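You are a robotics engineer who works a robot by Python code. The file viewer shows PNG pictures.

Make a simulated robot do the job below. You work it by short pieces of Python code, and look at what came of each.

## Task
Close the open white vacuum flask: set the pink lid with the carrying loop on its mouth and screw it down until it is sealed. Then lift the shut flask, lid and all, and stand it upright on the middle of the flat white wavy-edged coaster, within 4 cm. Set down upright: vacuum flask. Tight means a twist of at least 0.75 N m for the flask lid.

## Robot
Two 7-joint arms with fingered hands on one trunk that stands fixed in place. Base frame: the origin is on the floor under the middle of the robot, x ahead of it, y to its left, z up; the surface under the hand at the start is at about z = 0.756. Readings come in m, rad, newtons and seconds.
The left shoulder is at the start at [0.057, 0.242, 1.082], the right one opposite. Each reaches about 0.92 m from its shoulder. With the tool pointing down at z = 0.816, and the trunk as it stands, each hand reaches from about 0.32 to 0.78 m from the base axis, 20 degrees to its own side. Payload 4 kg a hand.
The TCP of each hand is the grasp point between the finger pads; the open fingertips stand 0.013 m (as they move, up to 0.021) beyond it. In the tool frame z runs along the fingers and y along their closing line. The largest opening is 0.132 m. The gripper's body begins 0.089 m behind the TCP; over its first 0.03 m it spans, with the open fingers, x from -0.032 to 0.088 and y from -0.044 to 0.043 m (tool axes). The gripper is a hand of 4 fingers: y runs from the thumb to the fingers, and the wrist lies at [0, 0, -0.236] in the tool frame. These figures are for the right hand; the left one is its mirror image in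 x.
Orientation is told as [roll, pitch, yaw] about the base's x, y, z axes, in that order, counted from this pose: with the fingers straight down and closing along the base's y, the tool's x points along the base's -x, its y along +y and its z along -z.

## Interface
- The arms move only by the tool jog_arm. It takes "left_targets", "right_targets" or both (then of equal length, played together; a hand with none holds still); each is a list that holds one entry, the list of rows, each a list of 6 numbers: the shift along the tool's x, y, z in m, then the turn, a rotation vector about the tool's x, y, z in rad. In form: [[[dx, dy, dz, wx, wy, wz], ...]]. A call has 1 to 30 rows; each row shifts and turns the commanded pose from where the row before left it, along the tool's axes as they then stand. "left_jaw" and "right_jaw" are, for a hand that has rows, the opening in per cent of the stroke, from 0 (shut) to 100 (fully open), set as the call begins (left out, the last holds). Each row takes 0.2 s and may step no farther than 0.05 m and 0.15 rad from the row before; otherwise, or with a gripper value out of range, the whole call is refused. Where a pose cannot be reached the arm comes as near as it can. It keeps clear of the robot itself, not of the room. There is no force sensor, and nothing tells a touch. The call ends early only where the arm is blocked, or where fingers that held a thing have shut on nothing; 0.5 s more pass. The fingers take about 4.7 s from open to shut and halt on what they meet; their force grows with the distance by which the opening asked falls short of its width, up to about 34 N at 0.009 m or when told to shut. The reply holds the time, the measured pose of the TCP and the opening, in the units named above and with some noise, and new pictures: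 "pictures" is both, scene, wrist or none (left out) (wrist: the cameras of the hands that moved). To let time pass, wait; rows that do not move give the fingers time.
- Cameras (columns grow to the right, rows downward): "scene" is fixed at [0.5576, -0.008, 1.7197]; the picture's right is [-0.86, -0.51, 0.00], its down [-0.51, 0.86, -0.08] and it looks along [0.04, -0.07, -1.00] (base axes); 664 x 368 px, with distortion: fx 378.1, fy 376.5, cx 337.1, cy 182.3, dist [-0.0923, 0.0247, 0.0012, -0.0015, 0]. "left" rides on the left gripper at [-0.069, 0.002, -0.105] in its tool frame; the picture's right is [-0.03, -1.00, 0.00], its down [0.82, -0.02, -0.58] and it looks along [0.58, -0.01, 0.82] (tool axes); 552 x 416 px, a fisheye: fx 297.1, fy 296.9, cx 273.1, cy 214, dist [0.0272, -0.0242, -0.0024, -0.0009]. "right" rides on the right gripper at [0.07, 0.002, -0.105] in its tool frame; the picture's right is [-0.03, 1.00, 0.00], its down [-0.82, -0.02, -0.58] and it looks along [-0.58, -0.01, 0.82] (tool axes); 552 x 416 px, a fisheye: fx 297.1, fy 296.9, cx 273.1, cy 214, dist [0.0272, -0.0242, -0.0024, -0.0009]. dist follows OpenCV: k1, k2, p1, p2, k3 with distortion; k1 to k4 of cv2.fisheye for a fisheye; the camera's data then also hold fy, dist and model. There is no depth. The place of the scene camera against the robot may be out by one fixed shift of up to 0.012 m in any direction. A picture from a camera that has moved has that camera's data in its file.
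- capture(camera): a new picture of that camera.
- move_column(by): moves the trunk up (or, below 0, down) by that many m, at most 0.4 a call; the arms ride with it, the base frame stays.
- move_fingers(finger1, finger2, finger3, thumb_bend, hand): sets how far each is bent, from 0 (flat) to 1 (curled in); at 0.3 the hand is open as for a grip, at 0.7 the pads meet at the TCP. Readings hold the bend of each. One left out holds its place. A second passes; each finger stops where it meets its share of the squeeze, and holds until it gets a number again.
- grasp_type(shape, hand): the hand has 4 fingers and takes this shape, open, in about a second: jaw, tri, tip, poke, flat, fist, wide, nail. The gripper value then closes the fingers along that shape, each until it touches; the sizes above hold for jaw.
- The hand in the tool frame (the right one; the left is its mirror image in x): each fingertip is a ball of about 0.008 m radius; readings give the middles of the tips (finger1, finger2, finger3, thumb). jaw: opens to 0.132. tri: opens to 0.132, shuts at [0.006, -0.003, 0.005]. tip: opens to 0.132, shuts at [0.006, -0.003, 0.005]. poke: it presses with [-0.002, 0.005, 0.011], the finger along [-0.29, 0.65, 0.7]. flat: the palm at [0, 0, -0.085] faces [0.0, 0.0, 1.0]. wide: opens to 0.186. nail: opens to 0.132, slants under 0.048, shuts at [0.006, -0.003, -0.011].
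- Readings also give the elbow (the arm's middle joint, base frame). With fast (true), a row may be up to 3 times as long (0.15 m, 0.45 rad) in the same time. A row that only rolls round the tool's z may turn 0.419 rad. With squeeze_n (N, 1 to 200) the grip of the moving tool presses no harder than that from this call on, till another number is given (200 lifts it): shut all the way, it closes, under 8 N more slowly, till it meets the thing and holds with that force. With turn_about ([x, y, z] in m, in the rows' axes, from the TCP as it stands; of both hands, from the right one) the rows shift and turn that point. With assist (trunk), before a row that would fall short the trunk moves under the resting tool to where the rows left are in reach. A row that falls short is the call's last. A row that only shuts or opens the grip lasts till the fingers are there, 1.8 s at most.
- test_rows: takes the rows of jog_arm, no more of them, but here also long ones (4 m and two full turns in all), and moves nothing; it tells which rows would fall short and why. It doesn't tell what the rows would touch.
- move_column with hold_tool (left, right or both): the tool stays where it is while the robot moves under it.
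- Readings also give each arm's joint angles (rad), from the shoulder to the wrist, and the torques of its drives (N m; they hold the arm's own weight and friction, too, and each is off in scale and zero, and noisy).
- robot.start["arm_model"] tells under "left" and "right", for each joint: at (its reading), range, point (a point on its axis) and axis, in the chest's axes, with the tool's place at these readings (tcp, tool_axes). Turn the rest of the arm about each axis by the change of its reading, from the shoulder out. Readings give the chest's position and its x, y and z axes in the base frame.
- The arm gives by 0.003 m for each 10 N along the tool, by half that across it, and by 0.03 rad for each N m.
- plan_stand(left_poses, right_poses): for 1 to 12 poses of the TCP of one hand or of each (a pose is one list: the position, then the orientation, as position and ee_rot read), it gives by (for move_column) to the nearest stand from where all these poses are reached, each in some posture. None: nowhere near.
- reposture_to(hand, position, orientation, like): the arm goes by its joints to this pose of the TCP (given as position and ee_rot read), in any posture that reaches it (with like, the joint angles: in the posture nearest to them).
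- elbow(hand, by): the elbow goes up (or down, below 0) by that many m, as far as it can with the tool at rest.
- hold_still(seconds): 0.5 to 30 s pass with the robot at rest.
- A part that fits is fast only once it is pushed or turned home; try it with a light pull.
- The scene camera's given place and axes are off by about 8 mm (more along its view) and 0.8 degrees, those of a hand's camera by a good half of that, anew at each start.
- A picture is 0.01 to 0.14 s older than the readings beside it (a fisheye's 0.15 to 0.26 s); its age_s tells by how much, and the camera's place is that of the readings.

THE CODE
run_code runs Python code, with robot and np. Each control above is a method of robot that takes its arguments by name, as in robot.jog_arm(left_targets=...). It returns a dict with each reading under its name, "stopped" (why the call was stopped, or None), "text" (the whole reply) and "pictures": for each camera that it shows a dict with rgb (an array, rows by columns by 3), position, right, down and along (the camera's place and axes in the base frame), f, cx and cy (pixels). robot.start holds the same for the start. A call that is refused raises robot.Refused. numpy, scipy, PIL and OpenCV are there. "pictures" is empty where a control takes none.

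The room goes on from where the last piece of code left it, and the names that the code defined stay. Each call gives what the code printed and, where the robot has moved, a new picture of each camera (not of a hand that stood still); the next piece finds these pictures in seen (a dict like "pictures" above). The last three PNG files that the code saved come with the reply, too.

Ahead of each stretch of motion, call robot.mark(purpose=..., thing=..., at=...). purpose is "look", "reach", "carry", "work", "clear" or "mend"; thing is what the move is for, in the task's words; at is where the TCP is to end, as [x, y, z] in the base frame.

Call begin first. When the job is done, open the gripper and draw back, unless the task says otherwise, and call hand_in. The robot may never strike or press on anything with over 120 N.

Request:
begin()

```text
The code runs in /workdir/runs/start0.
t: 0.0
left_position: [0.5336, 0.2043, 1.1171]
left_ee_rot: [-0.001, 0.001, 0.0]
left_gripper_width: 0.1321
left_shape: jaw
left_bend: [0.3, 0.3, 0.3, 0.3]
left_fingertips: [[-0.0179, 0.0742, 0.0049], [0.0182, 0.0737, 0.0051], [0.0178, -0.0741, 0.0045], [-0.0189, -0.0749, 0.0048]]
left_joint angles: [2.124, 0.616, -1.389, 1.452, -1.262, 2.011, -0.634]
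left_joint torques: [13.04, -1.95, 5.58, -1.53, -0.06, 0.23, -0.32]
left_elbow: [0.335, 0.4218, 1.2081]
right_position: [0.5635, -0.3297, 1.115]
right_ee_rot: [0.001, 0.0, 0.001]
right_gripper_width: 0.132
right_shape: jaw
right_bend: [0.3, 0.3, 0.3, 0.3]
right_fingertips: [[0.0178, 0.0733, 0.0055], [-0.0178, 0.0738, 0.0052], [-0.0185, -0.0741, 0.0048], [0.0181, -0.0739, 0.0047]]
right_joint angles: [2.187, 0.768, -1.531, 1.293, -1.328, 2.011, 2.157]
right_joint torques: [17.11, -2.87, 6.84, -1.55, -0.01, 0.1, -0.06]
right_elbow: [0.3014, -0.466, 1.2084]
trunk travel left (down, up): [-0.31, 0.445]
chest position: [0.038, 0.0006, 1.0828]
chest axes: [[0.9894, 0.0, -0.1452], [0.0, 1.0, 0.0], [0.1452, 0.0, 0.9894]]
at 0 s; pictures: scene, right, left
```

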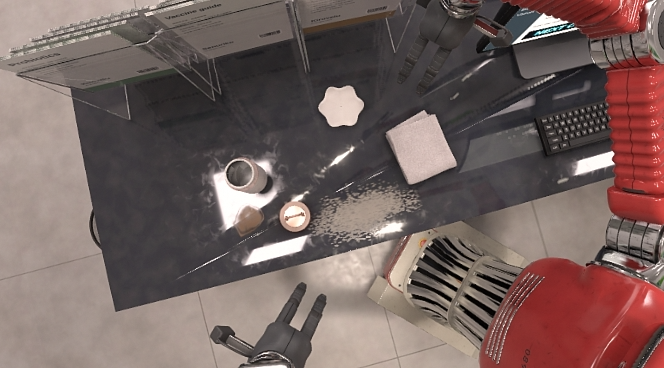

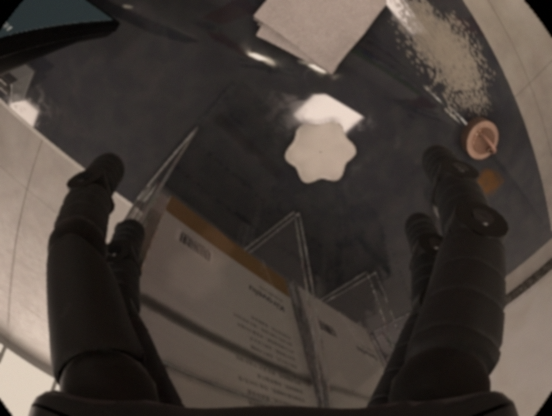

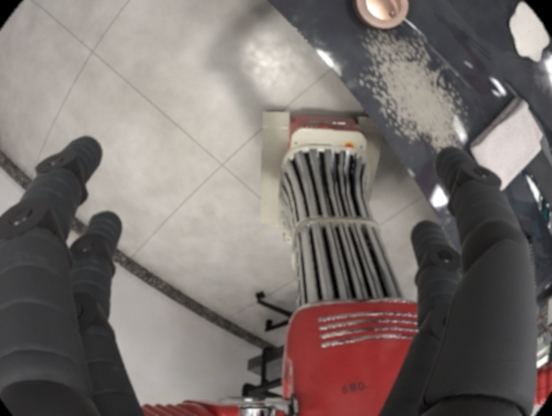

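```python
import cv2, json
from PIL import Image
S=robot.start
print(S.keys())
for k,p in S['pictures'].items():
    print(k,{a:b for a,b in p.items() if a!='rgb'})
print(json.dumps(S['arm_model'],default=lambda x:np.array(x).tolist()))
def crop(p,box,s,name):
    im=Image.fromarray(p['rgb'] if isinstance(p,dict) else p).crop(box)
    im=im.resize((int(im.width*s),int(im.height*s)),Image.BICUBIC); im.save(name)
crop(S['pictures']['scene'],(190,130,350,260),7,'a.png')
crop(S['pictures']['scene'],(0,0,664,368),2.4,'b.png')
crop(S['pictures']['right'],(400,60,552,240),5,'c.png')
```

```text
dict_keys(['stopped', 'text', 't', 'left_position', 'left_ee_rot', 'left_gripper_width', 'left_shape', 'left_bend', 'left_fingertips', 'left_joint angles', 'left_joint torques', 'left_elbow', 'right_position', 'right_ee_rot', 'right_gripper_width', 'right_shape', 'right_bend', 'right_fingertips', 'right_joint angles', 'right_joint torques', 'right_elbow', 'trunk travel left (down, up)', 'chest position', 'chest axes', 'pictures', 'arm_model'])
scene {'position': array([ 0.5576, -0.008 ,  1.7197]), 'right': array([-0.8608, -0.509 ,  0.    ]), 'down': array([-0.5072,  0.8578, -0.0834]), 'along': array([ 0.0425, -0.0718, -0.9965]), 'f': 378.1, 'cx': 337.1, 'cy': 182.3, 'fy': 376.5, 'dist': array([-0.0923,  0.0247,  0.0012, -0.0015,  0.    ]), 'model': 'radial', 'age_s': 0.018}
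right {'position': array([ 0.4941, -0.3268,  1.2208]), 'right': array([2.490e-02, 9.997e-01, 8.000e-04]), 'down': array([ 0.8177, -0.0208,  0.5753]), 'along': array([ 0.5752, -0.0137, -0.8179]), 'f': 297.1, 'cx': 273.1, 'cy': 214.0, 'fy': 296.9, 'dist': array([ 0.0272, -0.0242, -0.0024, -0.0009]), 'model': 'fisheye', 'age_s': 0.217}
left {'position': array([0.6031, 0.2037, 1.2221]), 'right': array([ 0.0236, -0.9997, -0.0012]), 'down': array([-0.8161, -0.02  ,  0.5775]), 'along': array([-0.5774, -0.0127, -0.8163]), 'f': 297.1, 'cx': 273.1, 'cy': 214.0, 'fy': 296.9, 'dist': array([ 0.0272, -0.0242, -0.0024, -0.0009]), 'model': 'fisheye', 'age_s': 0.234}
{"left": {"at": [2.12354, 0.61558, -1.38998, 1.45264, -1.261, 2.01079, -0.63268], "range": [[-1.15192, 2.96706], [-0.40143, 2.56563], [-2.56563, 2.56563], [0.03491, 2.51327], [-2.86234, 2.86234], [-2.00713, 2.00713], [-3.00197, 3.00197]], "point": [[0.0186, 0.1704, 0.0014], [0.0186, 0.2424, 0.0014], [0.0923, 0.3037, 0.0469], [0.2762, 0.4218, 0.1671], [0.3449, 0.3662, 0.2308], [0.4486, 0.2043, 0.3416], [0.4566, 0.2043, 0.2872]], "axis": [[0.0, -1.0, 0.0], [-0.526, 0.0, 0.8505], [-0.6944, -0.5774, -0.4294], [0.6057, -0.1468, -0.782], [-0.4676, 0.7295, -0.4991], [0.7978, 0.5915, 0.117], [-0.1452, 0.0001, 0.9894]], "slides": [false, false, false, false, false, false, false], "tcp": [0.483, 0.2043, 0.1077], "tool_axes": [[-0.9894, -0.0002, -0.1452], [-0.0002, 1.0, -0.0001], [0.1452, -0.0001, -0.9894]]}, "right": {"at": [2.1862, 0.76812, -1.53135, 1.29346, -1.3275, 2.01079, 2.1574], "range": [[-1.15192, 2.96706], [-0.40143, 2.56563], [-2.56563, 2.56563], [0.03491, 2.51327], [-2.86234, 2.86234], [-2.00713, 2.00713], [-3.00197, 3.00197]], "point": [[0.0186, -0.1704, 0.0014], [0.0186, -0.2424, 0.0014], [0.0809, -0.3161, 0.0455], [0.2429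, -0.4659, 0.1618], [0.3271, -0.4402, 0.2259], [0.4788, -0.3291, 0.3437], [0.4868, -0.3291, 0.2893]], "axis": [[0.0, -1.0, 0.0], [0.5782, 0.0, -0.8159], [0.5868, -0.6948, 0.4159], [-0.6001, -0.0284, 0.7994], [0.6835, 0.501, 0.5309], [-0.5478, 0.8327, -0.0804], [0.1452, 0.0, -0.9894]], "slides": [false, false, false, false, false, false, false], "tcp": [0.5131, -0.3291, 0.1099], "tool_axes": [[-0.9894, -0.0001, -0.1452], [-0.0001, 1.0, -0.0001], [0.1452, 0.0, -0.9894]]}}
at 0 s; pictures: a.png, b.png, c.png
```

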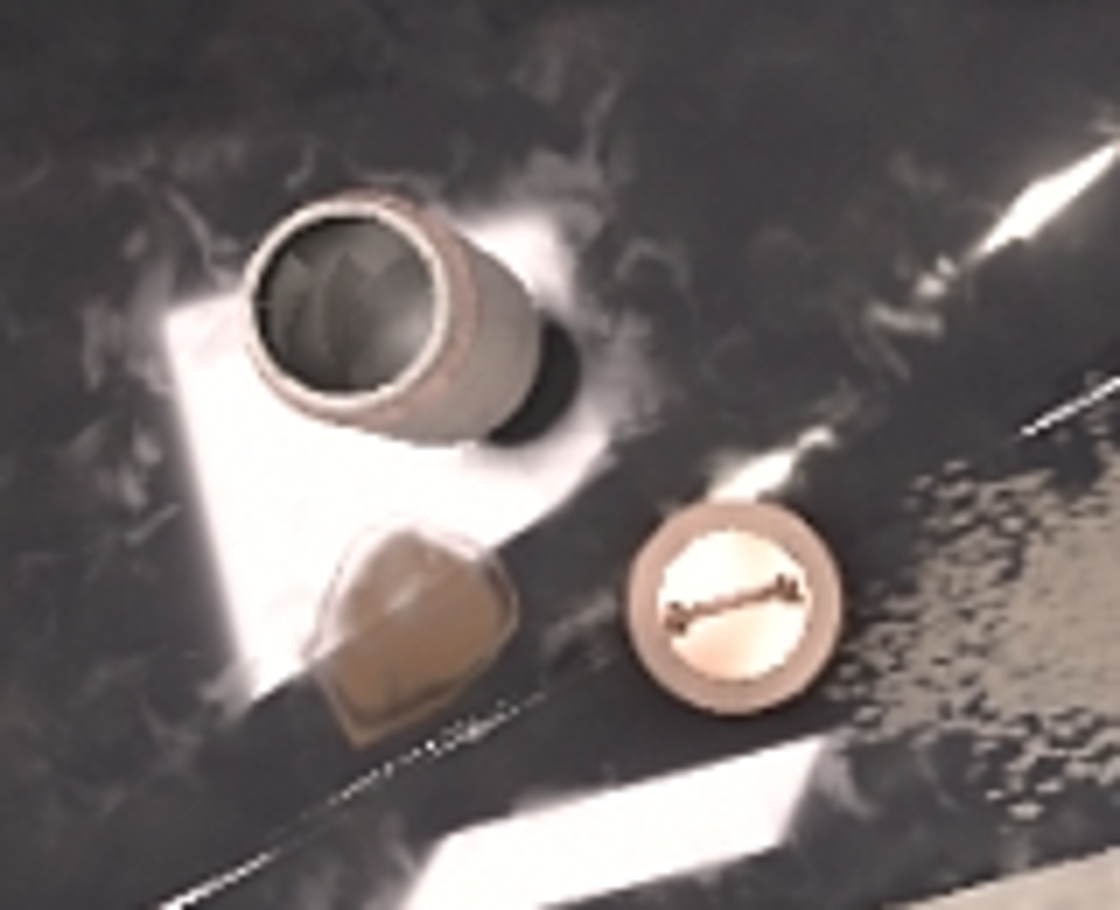

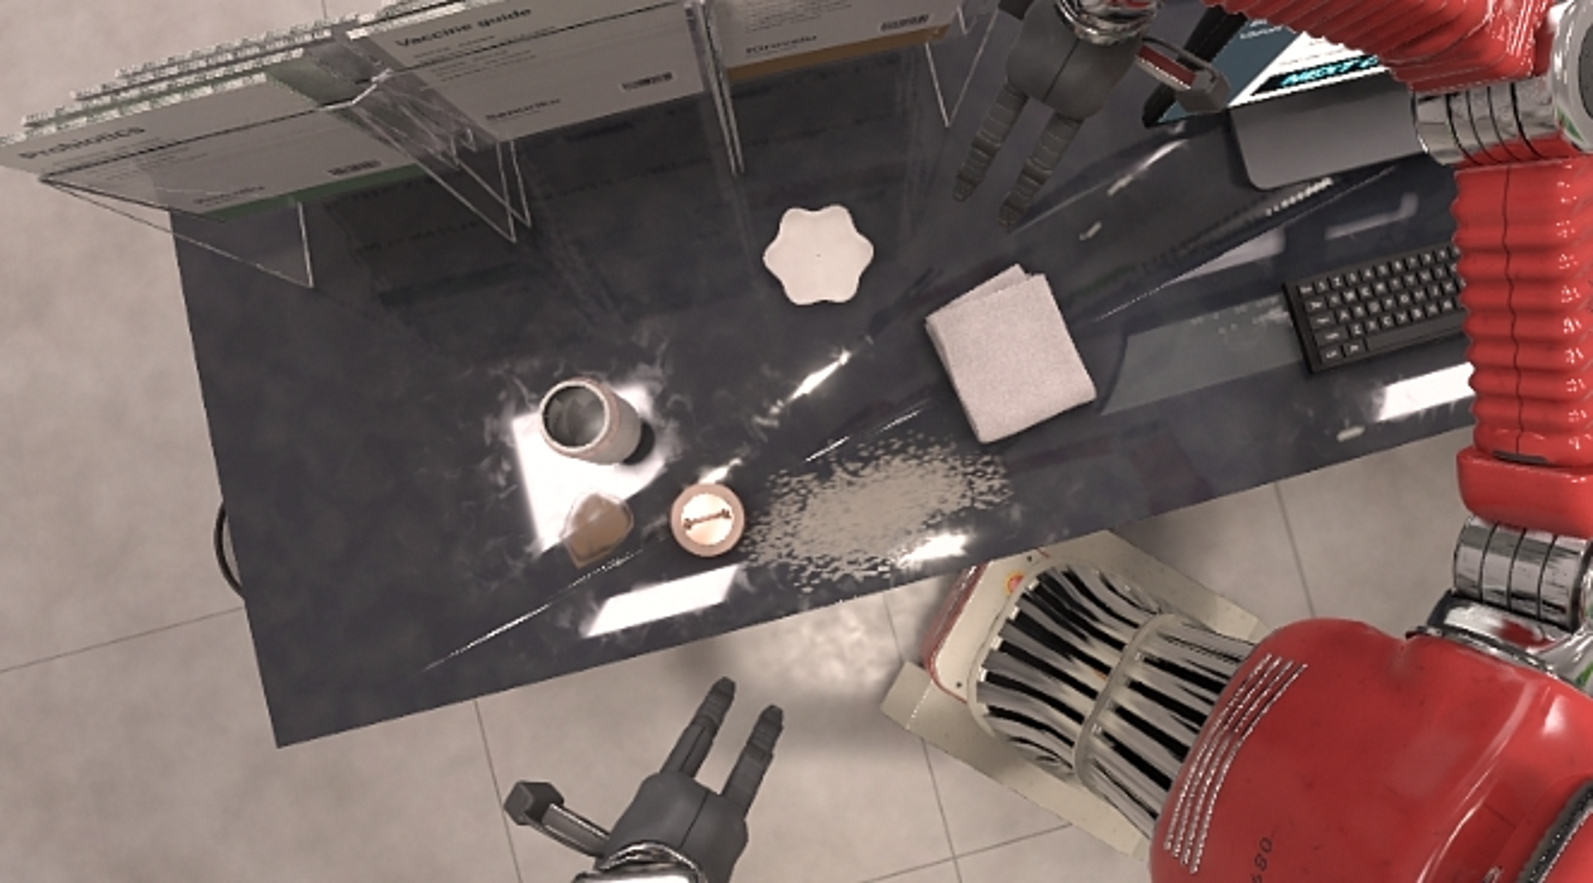

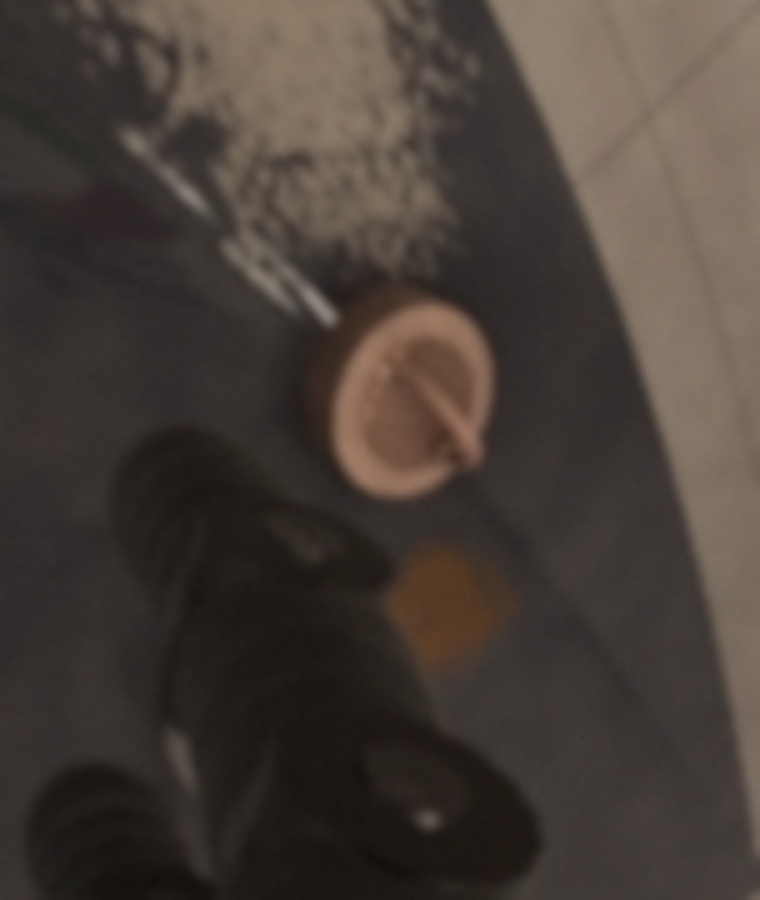

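```python
from scipy.spatial.transform import Rotation as Rot
from scipy.optimize import least_squares
np.set_printoptions(precision=4,suppress=True,linewidth=160)
def K(p): return np.array([[p['f'],0,p['cx']],[0,p['fy'],p['cy']],[0,0,1.]])
def Rc(p):
    M=np.array([p['right'],p['down'],p['along']]).T
    u,s,vt=np.linalg.svd(M); return u@vt
def ray(p,uv):
    uv=np.array(uv,float).reshape(-1,1,2)
    if p['model']=='fisheye': n=cv2.fisheye.undistortPoints(uv,K(p),np.array(p['dist'],float))
    else: n=cv2.undistortPoints(uv,K(p),np.array(p['dist'],float))
    n=n.reshape(-1,2); d=np.c_[n,np.ones(len(n))]@Rc(p).T
    d/=np.linalg.norm(d,axis=1)[:,None]
    return d[0] if len(d)==1 else d
def onz(p,uv,z):
    d=np.atleast_2d(ray(p,uv)); o=np.array(p['position'])
    r=o+d*((z-o[2])/d[:,2])[:,None]
    return r[0] if len(r)==1 else r
def proj(p,X):
    X=np.atleast_2d(X).astype(float); c=(X-np.array(p['position']))@Rc(p)
    if p['model']=='fisheye':
        r=np.hypot(c[:,0],c[:,1])+1e-12; th=np.arctan2(r,c[:,2]); k=p['dist']
        td=th*(1+k[0]*th**2+k[1]*th**4+k[2]*th**6+k[3]*th**8)
        uv=np.c_[p['f']*td*c[:,0]/r+p['cx'],p['fy']*td*c[:,1]/r+p['cy']]
    else:
        uv=cv2.projectPoints(c.reshape(-1,1,3),np.zeros(3),np.zeros(3),K(p),np.array(p['dist'],float))[0].reshape(-1,2)
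    return uv[0] if len(uv)==1 else uv
def tri(obs):
    A=np.zeros((3,3));b=np.zeros(3)
    for p,uv in obs:
        d=ray(p,uv);M=np.eye(3)-np.outer(d,d);A+=M;b+=M@p['position']
    X=np.linalg.solve(A,b)
    return X,[np.round(proj(p,X)-np.array(uv),1) for p,uv in obs]
P0=S['pictures'];sc=P0['scene']
print('coaster',tri([(sc,(341,106)),(P0['right'],(320.5,151))]))
print('lid top',tri([(sc,(190+736/7-.5,130+607/7-.5)),(P0['right'],(400+411/5-.5,60+398/5-.5))]))
for z in (0.756,0.79,0.9,0.93,0.96):
    print(z,'mouth',onz(sc,(190+348/7-.5,130+305/7-.5),z),'base',onz(sc,(190+440/7-.5,130+345/7-.5),z),'lid',onz(sc,(190+736/7-.5,130+607/7-.5),z), 'glass',onz(sc,(190+420/7-.5,130+620/7-.5),z))
for n,uv in dict(corner=(115,311),edge=(610,172),c2=(72,90),st1=(130,119),st2=(215,101),st3=(307,72),st4=(395,53),cloth=(420,147)).items(): print(n,onz(sc,uv,.756))
crop(P0['left'],(320,0,552,150),5,'c.png')
ims=[robot.capture(camera='scene') for i in range(6)]
print(ims[0].keys())
```

```text
coaster (array([ 0.69  , -0.2529,  0.764 ]), [array([0.2, 0.4]), array([-0.4,  0.6])])
lid top (array([0.6456, 0.0505, 0.7808]), [array([-0.1, -0.2]), array([ 0.1, -0.3])])
0.756 mouth [0.828  0.0302 0.756 ] base [0.7907 0.0255 0.756 ] lid [0.6473 0.0522 0.756 ] glass [0.7441 0.1153 0.756 ]
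0.79 mouth [0.8184 0.0289 0.79  ] base [0.7825 0.0243 0.79  ] lid [0.6442 0.0501 0.79  ] glass [0.7375 0.1109 0.79  ]
0.9 mouth [0.7876 0.0245 0.9   ] base [0.7559 0.0205 0.9   ] lid [0.6339 0.0432 0.9   ] glass [0.7162 0.0968 0.9   ]
0.93 mouth [0.7792 0.0233 0.93  ] base [0.7486 0.0194 0.93  ] lid [0.6311 0.0414 0.93  ] glass [0.7104 0.093  0.93  ]
0.96 mouth [0.7707 0.0221 0.96  ] base [0.7414 0.0184 0.96  ] lid [0.6283 0.0395 0.96  ] glass [0.7046 0.0892 0.96  ]
corner [0.9212 0.5013 0.756 ]
edge [-0.0197 -0.4764  0.756 ]
c2 [1.3526 0.0716 0.756 ]
st1 [1.161  0.0567 0.756 ]
st2 [ 0.9862 -0.0998  0.756 ]
st3 [ 0.8169 -0.2903  0.756 ]
st4 [ 0.6426 -0.4562  0.756 ]
cloth [ 0.4605 -0.2664  0.756 ]
dict_keys(['stopped', 'text', 'taken', 'pictures'])
at 0 s; pictures: c.png
```

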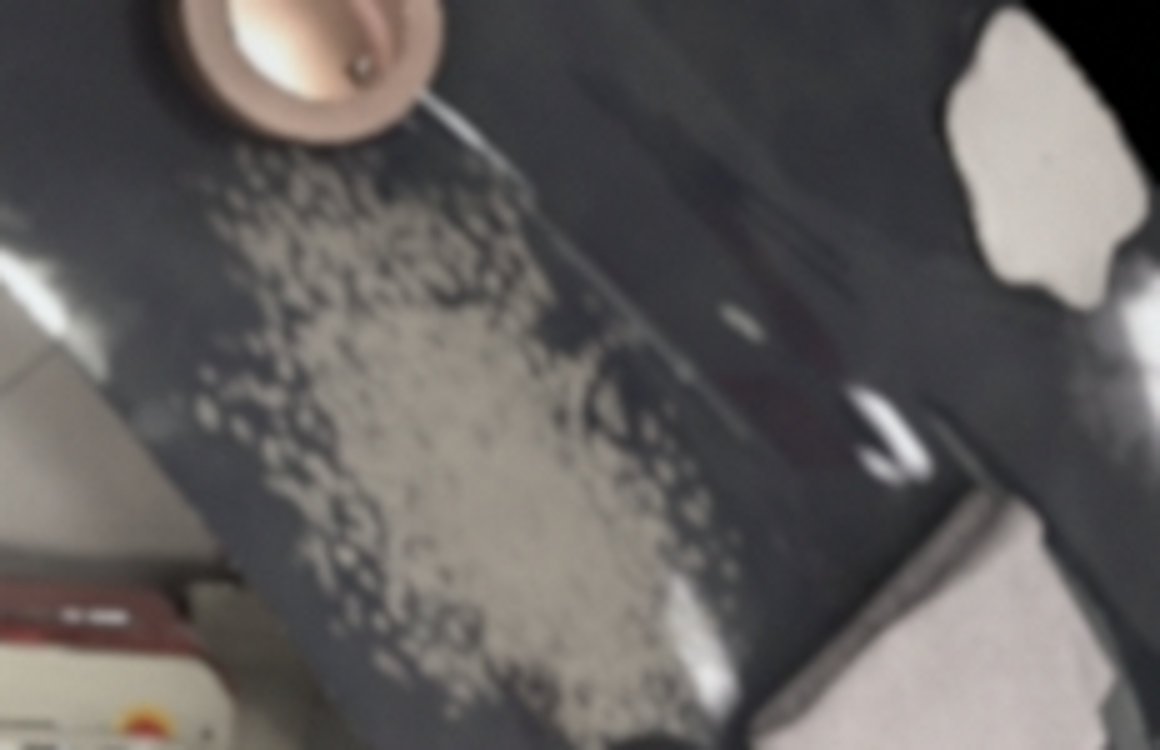

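```python
def avg(cam,n=6):
    ps=[robot.capture(camera=cam)['pictures'][cam] for i in range(n)]
    p=dict(ps[-1]); p['rgb']=np.mean([q['rgb'].astype(float) for q in ps],0).round().astype(np.uint8)
    for k in ('position','right','down','along'): p[k]=np.mean([q[k] for q in ps],0)
    return p
def gam(rgb,g=0.6): return (255*(rgb/255.)**g).astype(np.uint8)
sc0=avg('scene');r0=avg('right');l0=avg('left')
crop(sc0,(210,140,320,245),10,'a.png')
crop(gam(r0['rgb']),(0,0,552,416),2.5,'b.png')
crop(gam(r0['rgb']),(420,100,552,260),7,'c.png')
```

```text
at 0 s; pictures: a.png, b.png, c.png
```

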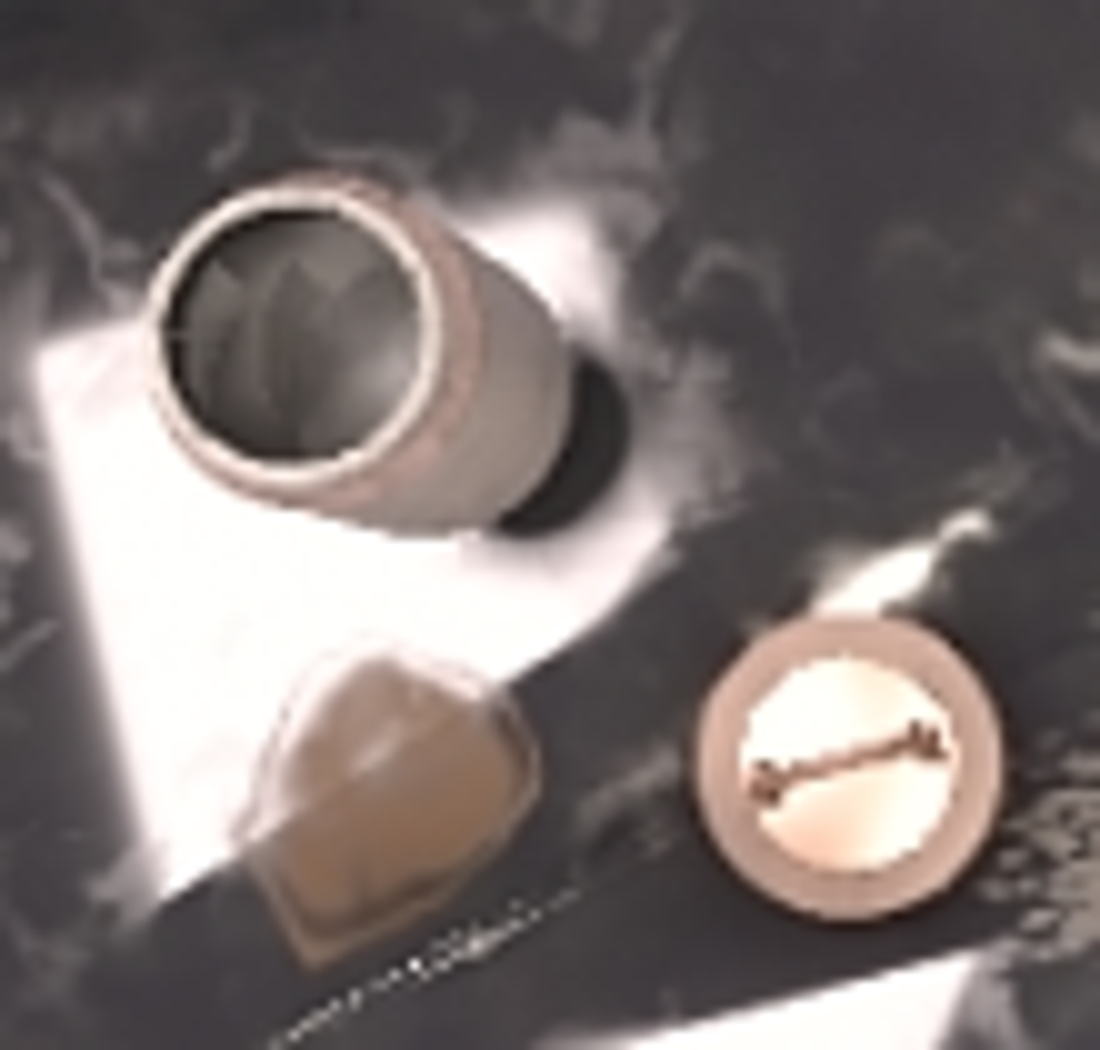

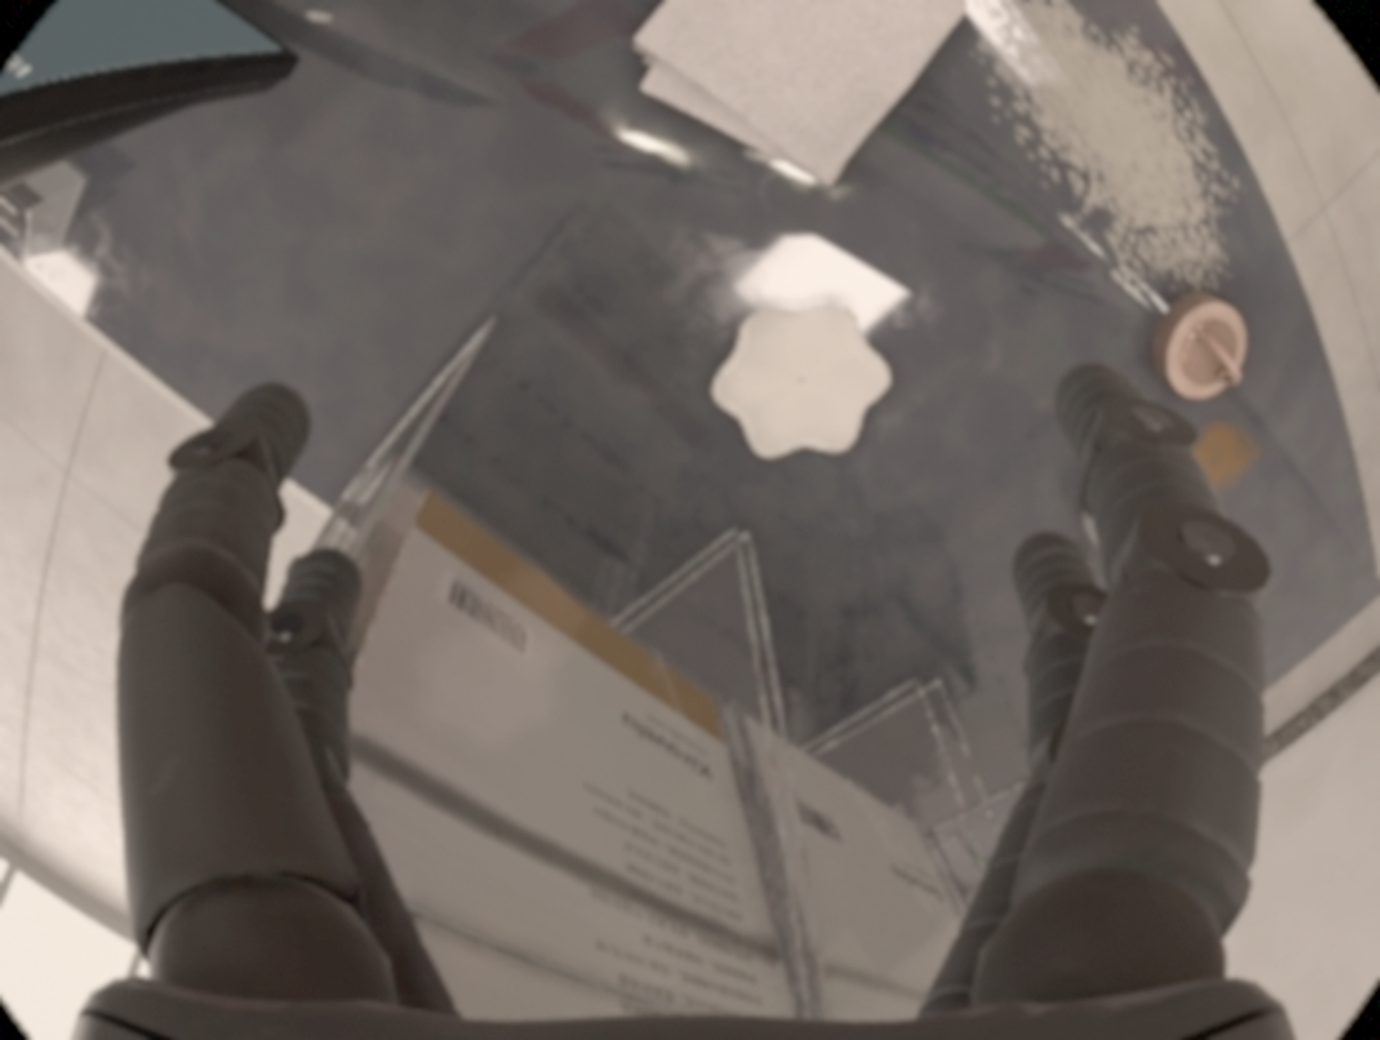

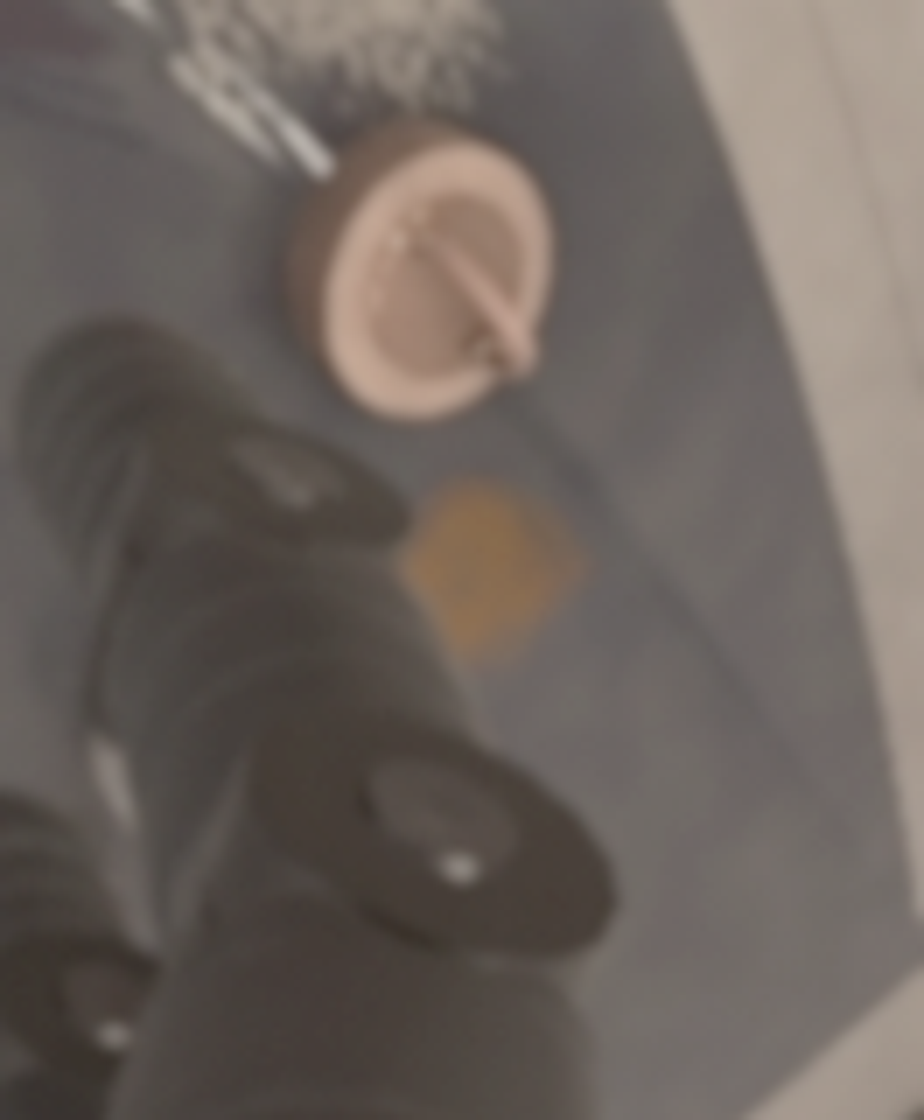

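```python
R0=np.diag([-1.,1,-1])
def e2R(e): return Rot.from_euler('xyz',e).as_matrix()@R0
def R2e(R): return Rot.from_matrix(R@R0.T).as_euler('xyz')
def Rz(a): return Rot.from_rotvec([0,0,a]).as_matrix()
def Rdown(yaw): return Rz(yaw)@R0
def Rside(head,tilt):
    z=np.array([np.cos(head)*np.cos(tilt),np.sin(head)*np.cos(tilt),-np.sin(tilt)])
    x=np.array([np.cos(head)*np.sin(tilt),np.sin(head)*np.sin(tilt),np.cos(tilt)])
    return np.array([x,np.cross(z,x),z]).T
def pose(p,R): return [float(v) for v in list(p)+list(R2e(R))]
AM=S['arm_model']
def fk(h,q,cp,cR,full=False):
    m=AM[h];R=np.eye(3);t=np.zeros(3);pts=[];axs=[]
    for i in range(7):
        a=np.array(m['axis'][i],float);a/=np.linalg.norm(a);p=np.array(m['point'][i])
        pts.append(cp+cR@(R@p+t));axs.append(cR@R@a)
        Ri=Rot.from_rotvec(a*(q[i]-m['at'][i])).as_matrix()
        t=R@(p-Ri@p)+t;R=R@Ri
    P=cp+cR@(R@np.array(m['tcp'])+t);RR=cR@R@np.array(m['tool_axes']).T
    return (P,RR,np.array(pts),np.array(axs)) if full else (P,RR)
def chest(r): return np.array(r['chest position']),np.array(r['chest axes']).T
for h in('left','right'): print(fk(h,S[h+'_joint angles'],*chest(S),True))
def show(r): print({k:v for k,v in r.items() if k not in('pictures','text')})
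for L in ([pose([.79,.025,.91],Rdown(0))],[pose([.79,.025,.91],Rdown(0)),pose([.79,.025,.98],Rdown(0)),pose([.646,.05,.775],Rdown(0))],[pose([.72,.025,.91],Rdown(0))],[pose([.70,.025,.95],Rdown(0))]):
    print(robot.plan_stand(left_poses=L)['text'])
for hd in (0,20,40,60,80):
    print(hd,robot.plan_stand(right_poses=[pose([.79,.025,.82],Rside(np.radians(hd),.15)),pose([.69,-.253,.83],Rside(np.radians(hd),.15))])['text'])
```

```text
(array([0.5317, 0.2052, 1.1198]), array([[-1.    ,  0.0001,  0.0015],
       [ 0.0001,  1.    , -0.0006],
       [-0.0015, -0.0006, -1.    ]]), array([[0.0566, 0.171 , 1.0815],
       [0.0566, 0.243 , 1.0815],
       [0.1361, 0.3043, 1.1158],
       [0.3354, 0.4225, 1.2081],
       [0.4126, 0.367 , 1.2613],
       [0.5313, 0.2053, 1.3562],
       [0.5314, 0.2053, 1.3012]]), array([[ 0.    , -1.    ,  0.    ],
       [-0.3973,  0.    ,  0.9177],
       [-0.749 , -0.5778, -0.3243],
       [ 0.4866, -0.1475, -0.861 ],
       [-0.5352,  0.7287, -0.4273],
       [ 0.8057,  0.5923,  0.0009],
       [-0.0015,  0.0006,  1.    ]]))
(array([ 0.5617, -0.3286,  1.1176]), array([[-1.    , -0.0001,  0.0011],
       [-0.0001,  1.    , -0.0001],
       [-0.0011, -0.0002, -1.    ]]), array([[ 0.0566, -0.1698,  1.0815],
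       [ 0.0566, -0.2418,  1.0815],
       [ 0.1246, -0.3155,  1.1161],
       [ 0.3017, -0.4653,  1.2078],
       [ 0.3943, -0.4396,  1.2591],
       [ 0.5614, -0.3286,  1.3539],
       [ 0.5615, -0.3286,  1.2989]]), array([[ 0.    , -1.    ,  0.    ],
       [ 0.4543,  0.    , -0.8908],
       [ 0.6408, -0.6947,  0.3268],
       [-0.4786, -0.0287,  0.8776],
       [ 0.753 ,  0.5007,  0.427 ],
       [-0.5534,  0.8329, -0.0007],
       [ 0.0011, -0.0001, -1.    ]]))
by: None
by: None
by: None
by: None
0 by: -0.2
20 by: -0.1
40 by: -0.1
60 by: -0.3
80 by: -0.3
at 0 s; pictures: scene
```

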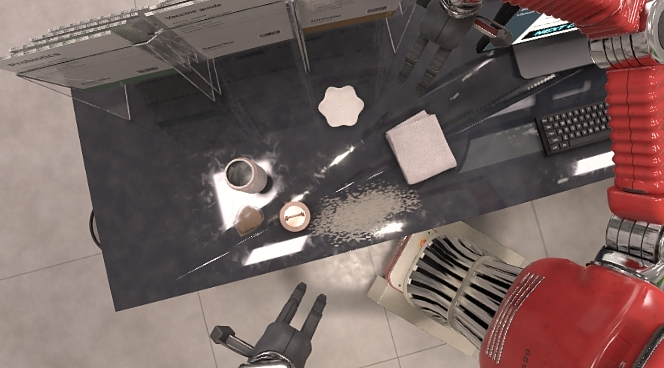

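```python
for p in ([.646,.05,.772],[.646,.05,.83],[.646,.05,.92],[.646,.05,.97],[.68,.05,.92],[.70,.05,.92],[.6,0,.95],[.6,-.05,.95],[.6,-.1,.95],[.55,-.1,.95],[.62,.06,.96],[.75,.24,.85],[.79,.24,.85]):
    print(p,robot.plan_stand(left_poses=[pose(p,Rdown(0))])['text'])
for hd in (0,10,20,30,40,50):
  for tl in (0,10,20,30):
    print(hd,tl,[robot.plan_stand(right_poses=[pose(p,Rside(np.radians(hd),np.radians(tl)))])['by'] for p in ([.79,.025,.82],[.63,.05,.82],[.69,-.253,.83])])
```

```text
[0.646, 0.05, 0.772] by: -0.2
[0.646, 0.05, 0.83] by: -0.2
[0.646, 0.05, 0.92] by: 0.0
[0.646, 0.05, 0.97] by: 0.0
[0.68, 0.05, 0.92] by: None
[0.7, 0.05, 0.92] by: None
[0.6, 0, 0.95] by: 0.0
[0.6, -0.05, 0.95] by: 0.0
[0.6, -0.1, 0.95] by: None
[0.55, -0.1, 0.95] by: 0.0
[0.62, 0.06, 0.96] by: 0.0
[0.75, 0.24, 0.85] by: None
[0.79, 0.24, 0.85] by: None
code5:6: UserWarning: Gimbal lock detected. Setting third angle to zero since it is not possible to uniquely determine all angles.
  print(hd,tl,[robot.plan_stand(right_poses=[pose(p,Rside(np.radians(hd),np.radians(tl)))])['by'] for p in ([.79,.025,.82],[.63,.05,.82],[.69,-.253,.83])])
0 0 [-0.2, 0.0, 0.0]
0 10 [-0.2, 0.0, 0.0]
0 20 [-0.2, 0.0, 0.0]
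0 30 [-0.2, 0.0, 0.0]
10 0 [-0.1, 0.0, 0.0]
10 10 [-0.1, 0.0, 0.0]
10 20 [-0.1, 0.0, 0.0]
10 30 [-0.2, 0.0, 0.0]
20 0 [-0.1, 0.0, 0.0]
20 10 [-0.1, 0.0, 0.0]
20 20 [-0.1, 0.0, 0.0]
20 30 [-0.1, 0.0, 0.0]
30 0 [-0.1, 0.0, 0.0]
30 10 [-0.1, 0.0, 0.0]
30 20 [-0.1, 0.0, 0.0]
30 30 [-0.2, 0.0, 0.0]
40 0 [-0.2, 0.0, 0.0]
40 10 [-0.2, 0.0, 0.0]
40 20 [-0.2, 0.0, 0.0]
40 30 [-0.2, 0.0, 0.0]
50 0 [-0.2, 0.0, -0.1]
50 10 [-0.2, 0.0, -0.1]
50 20 [-0.2, 0.0, 0.0]
50 30 [-0.3, 0.0, 0.0]
at 0 s; pictures: scene
```

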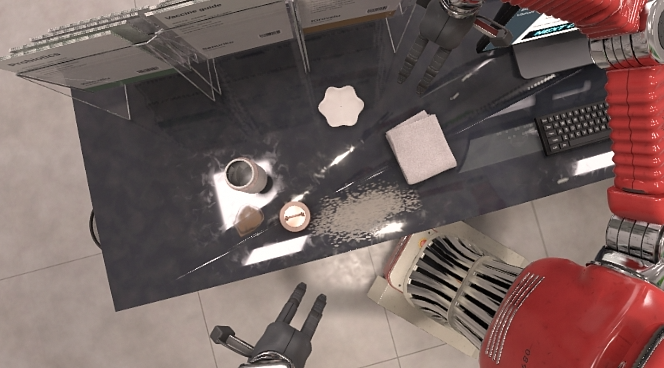

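```python
crop(gam(sc0['rgb'],.7),(380,0,664,190),5,'a.png')
crop(gam(r0['rgb'],.5),(0,0,180,150),6,'b.png')
print(tri([(sc0,(477,52)),(r0,(119,24))]))
# top-down map of table
def topmap(p,z=.756,x0=0,x1=1.1,y0=-.8,y1=.4,s=1000):
    xs=np.arange(x1,x0,-1/s);ys=np.arange(y1,y0,-1/s)
    X,Y=np.meshgrid(xs,ys,indexing='ij')
    uv=proj(p,np.c_[X.ravel(),Y.ravel(),np.full(X.size,z)]).reshape(*X.shape,2).astype(np.float32)
    im=cv2.remap(p['rgb'],uv[...,0],uv[...,1],cv2.INTER_CUBIC)
    for x in np.arange(np.ceil(x0*10)/10,x1,.1):
        r=int((x1-x)*s);cv2.line(im,(0,r),(im.shape[1],r),(0,200,0),1);cv2.putText(im,'%.1f'%x,(2,r-2),0,.5,(255,255,0))
    for y in np.arange(np.ceil(y0*10)/10,y1,.1):
        c=int((y1-y)*s);cv2.line(im,(c,0),(c,im.shape[0]),(0,200,0),1);cv2.putText(im,'%.1f'%y,(c+2,14),0,.5,(255,255,0))
    return im
Image.fromarray(topmap(sc0)).save('c.png')
```

```text
(array([ 0.4639, -0.5075,  0.8716]), [array([0.7, 0.6]), array([-0.2,  1.8])])
at 0 s; pictures: a.png, b.png, c.png
```

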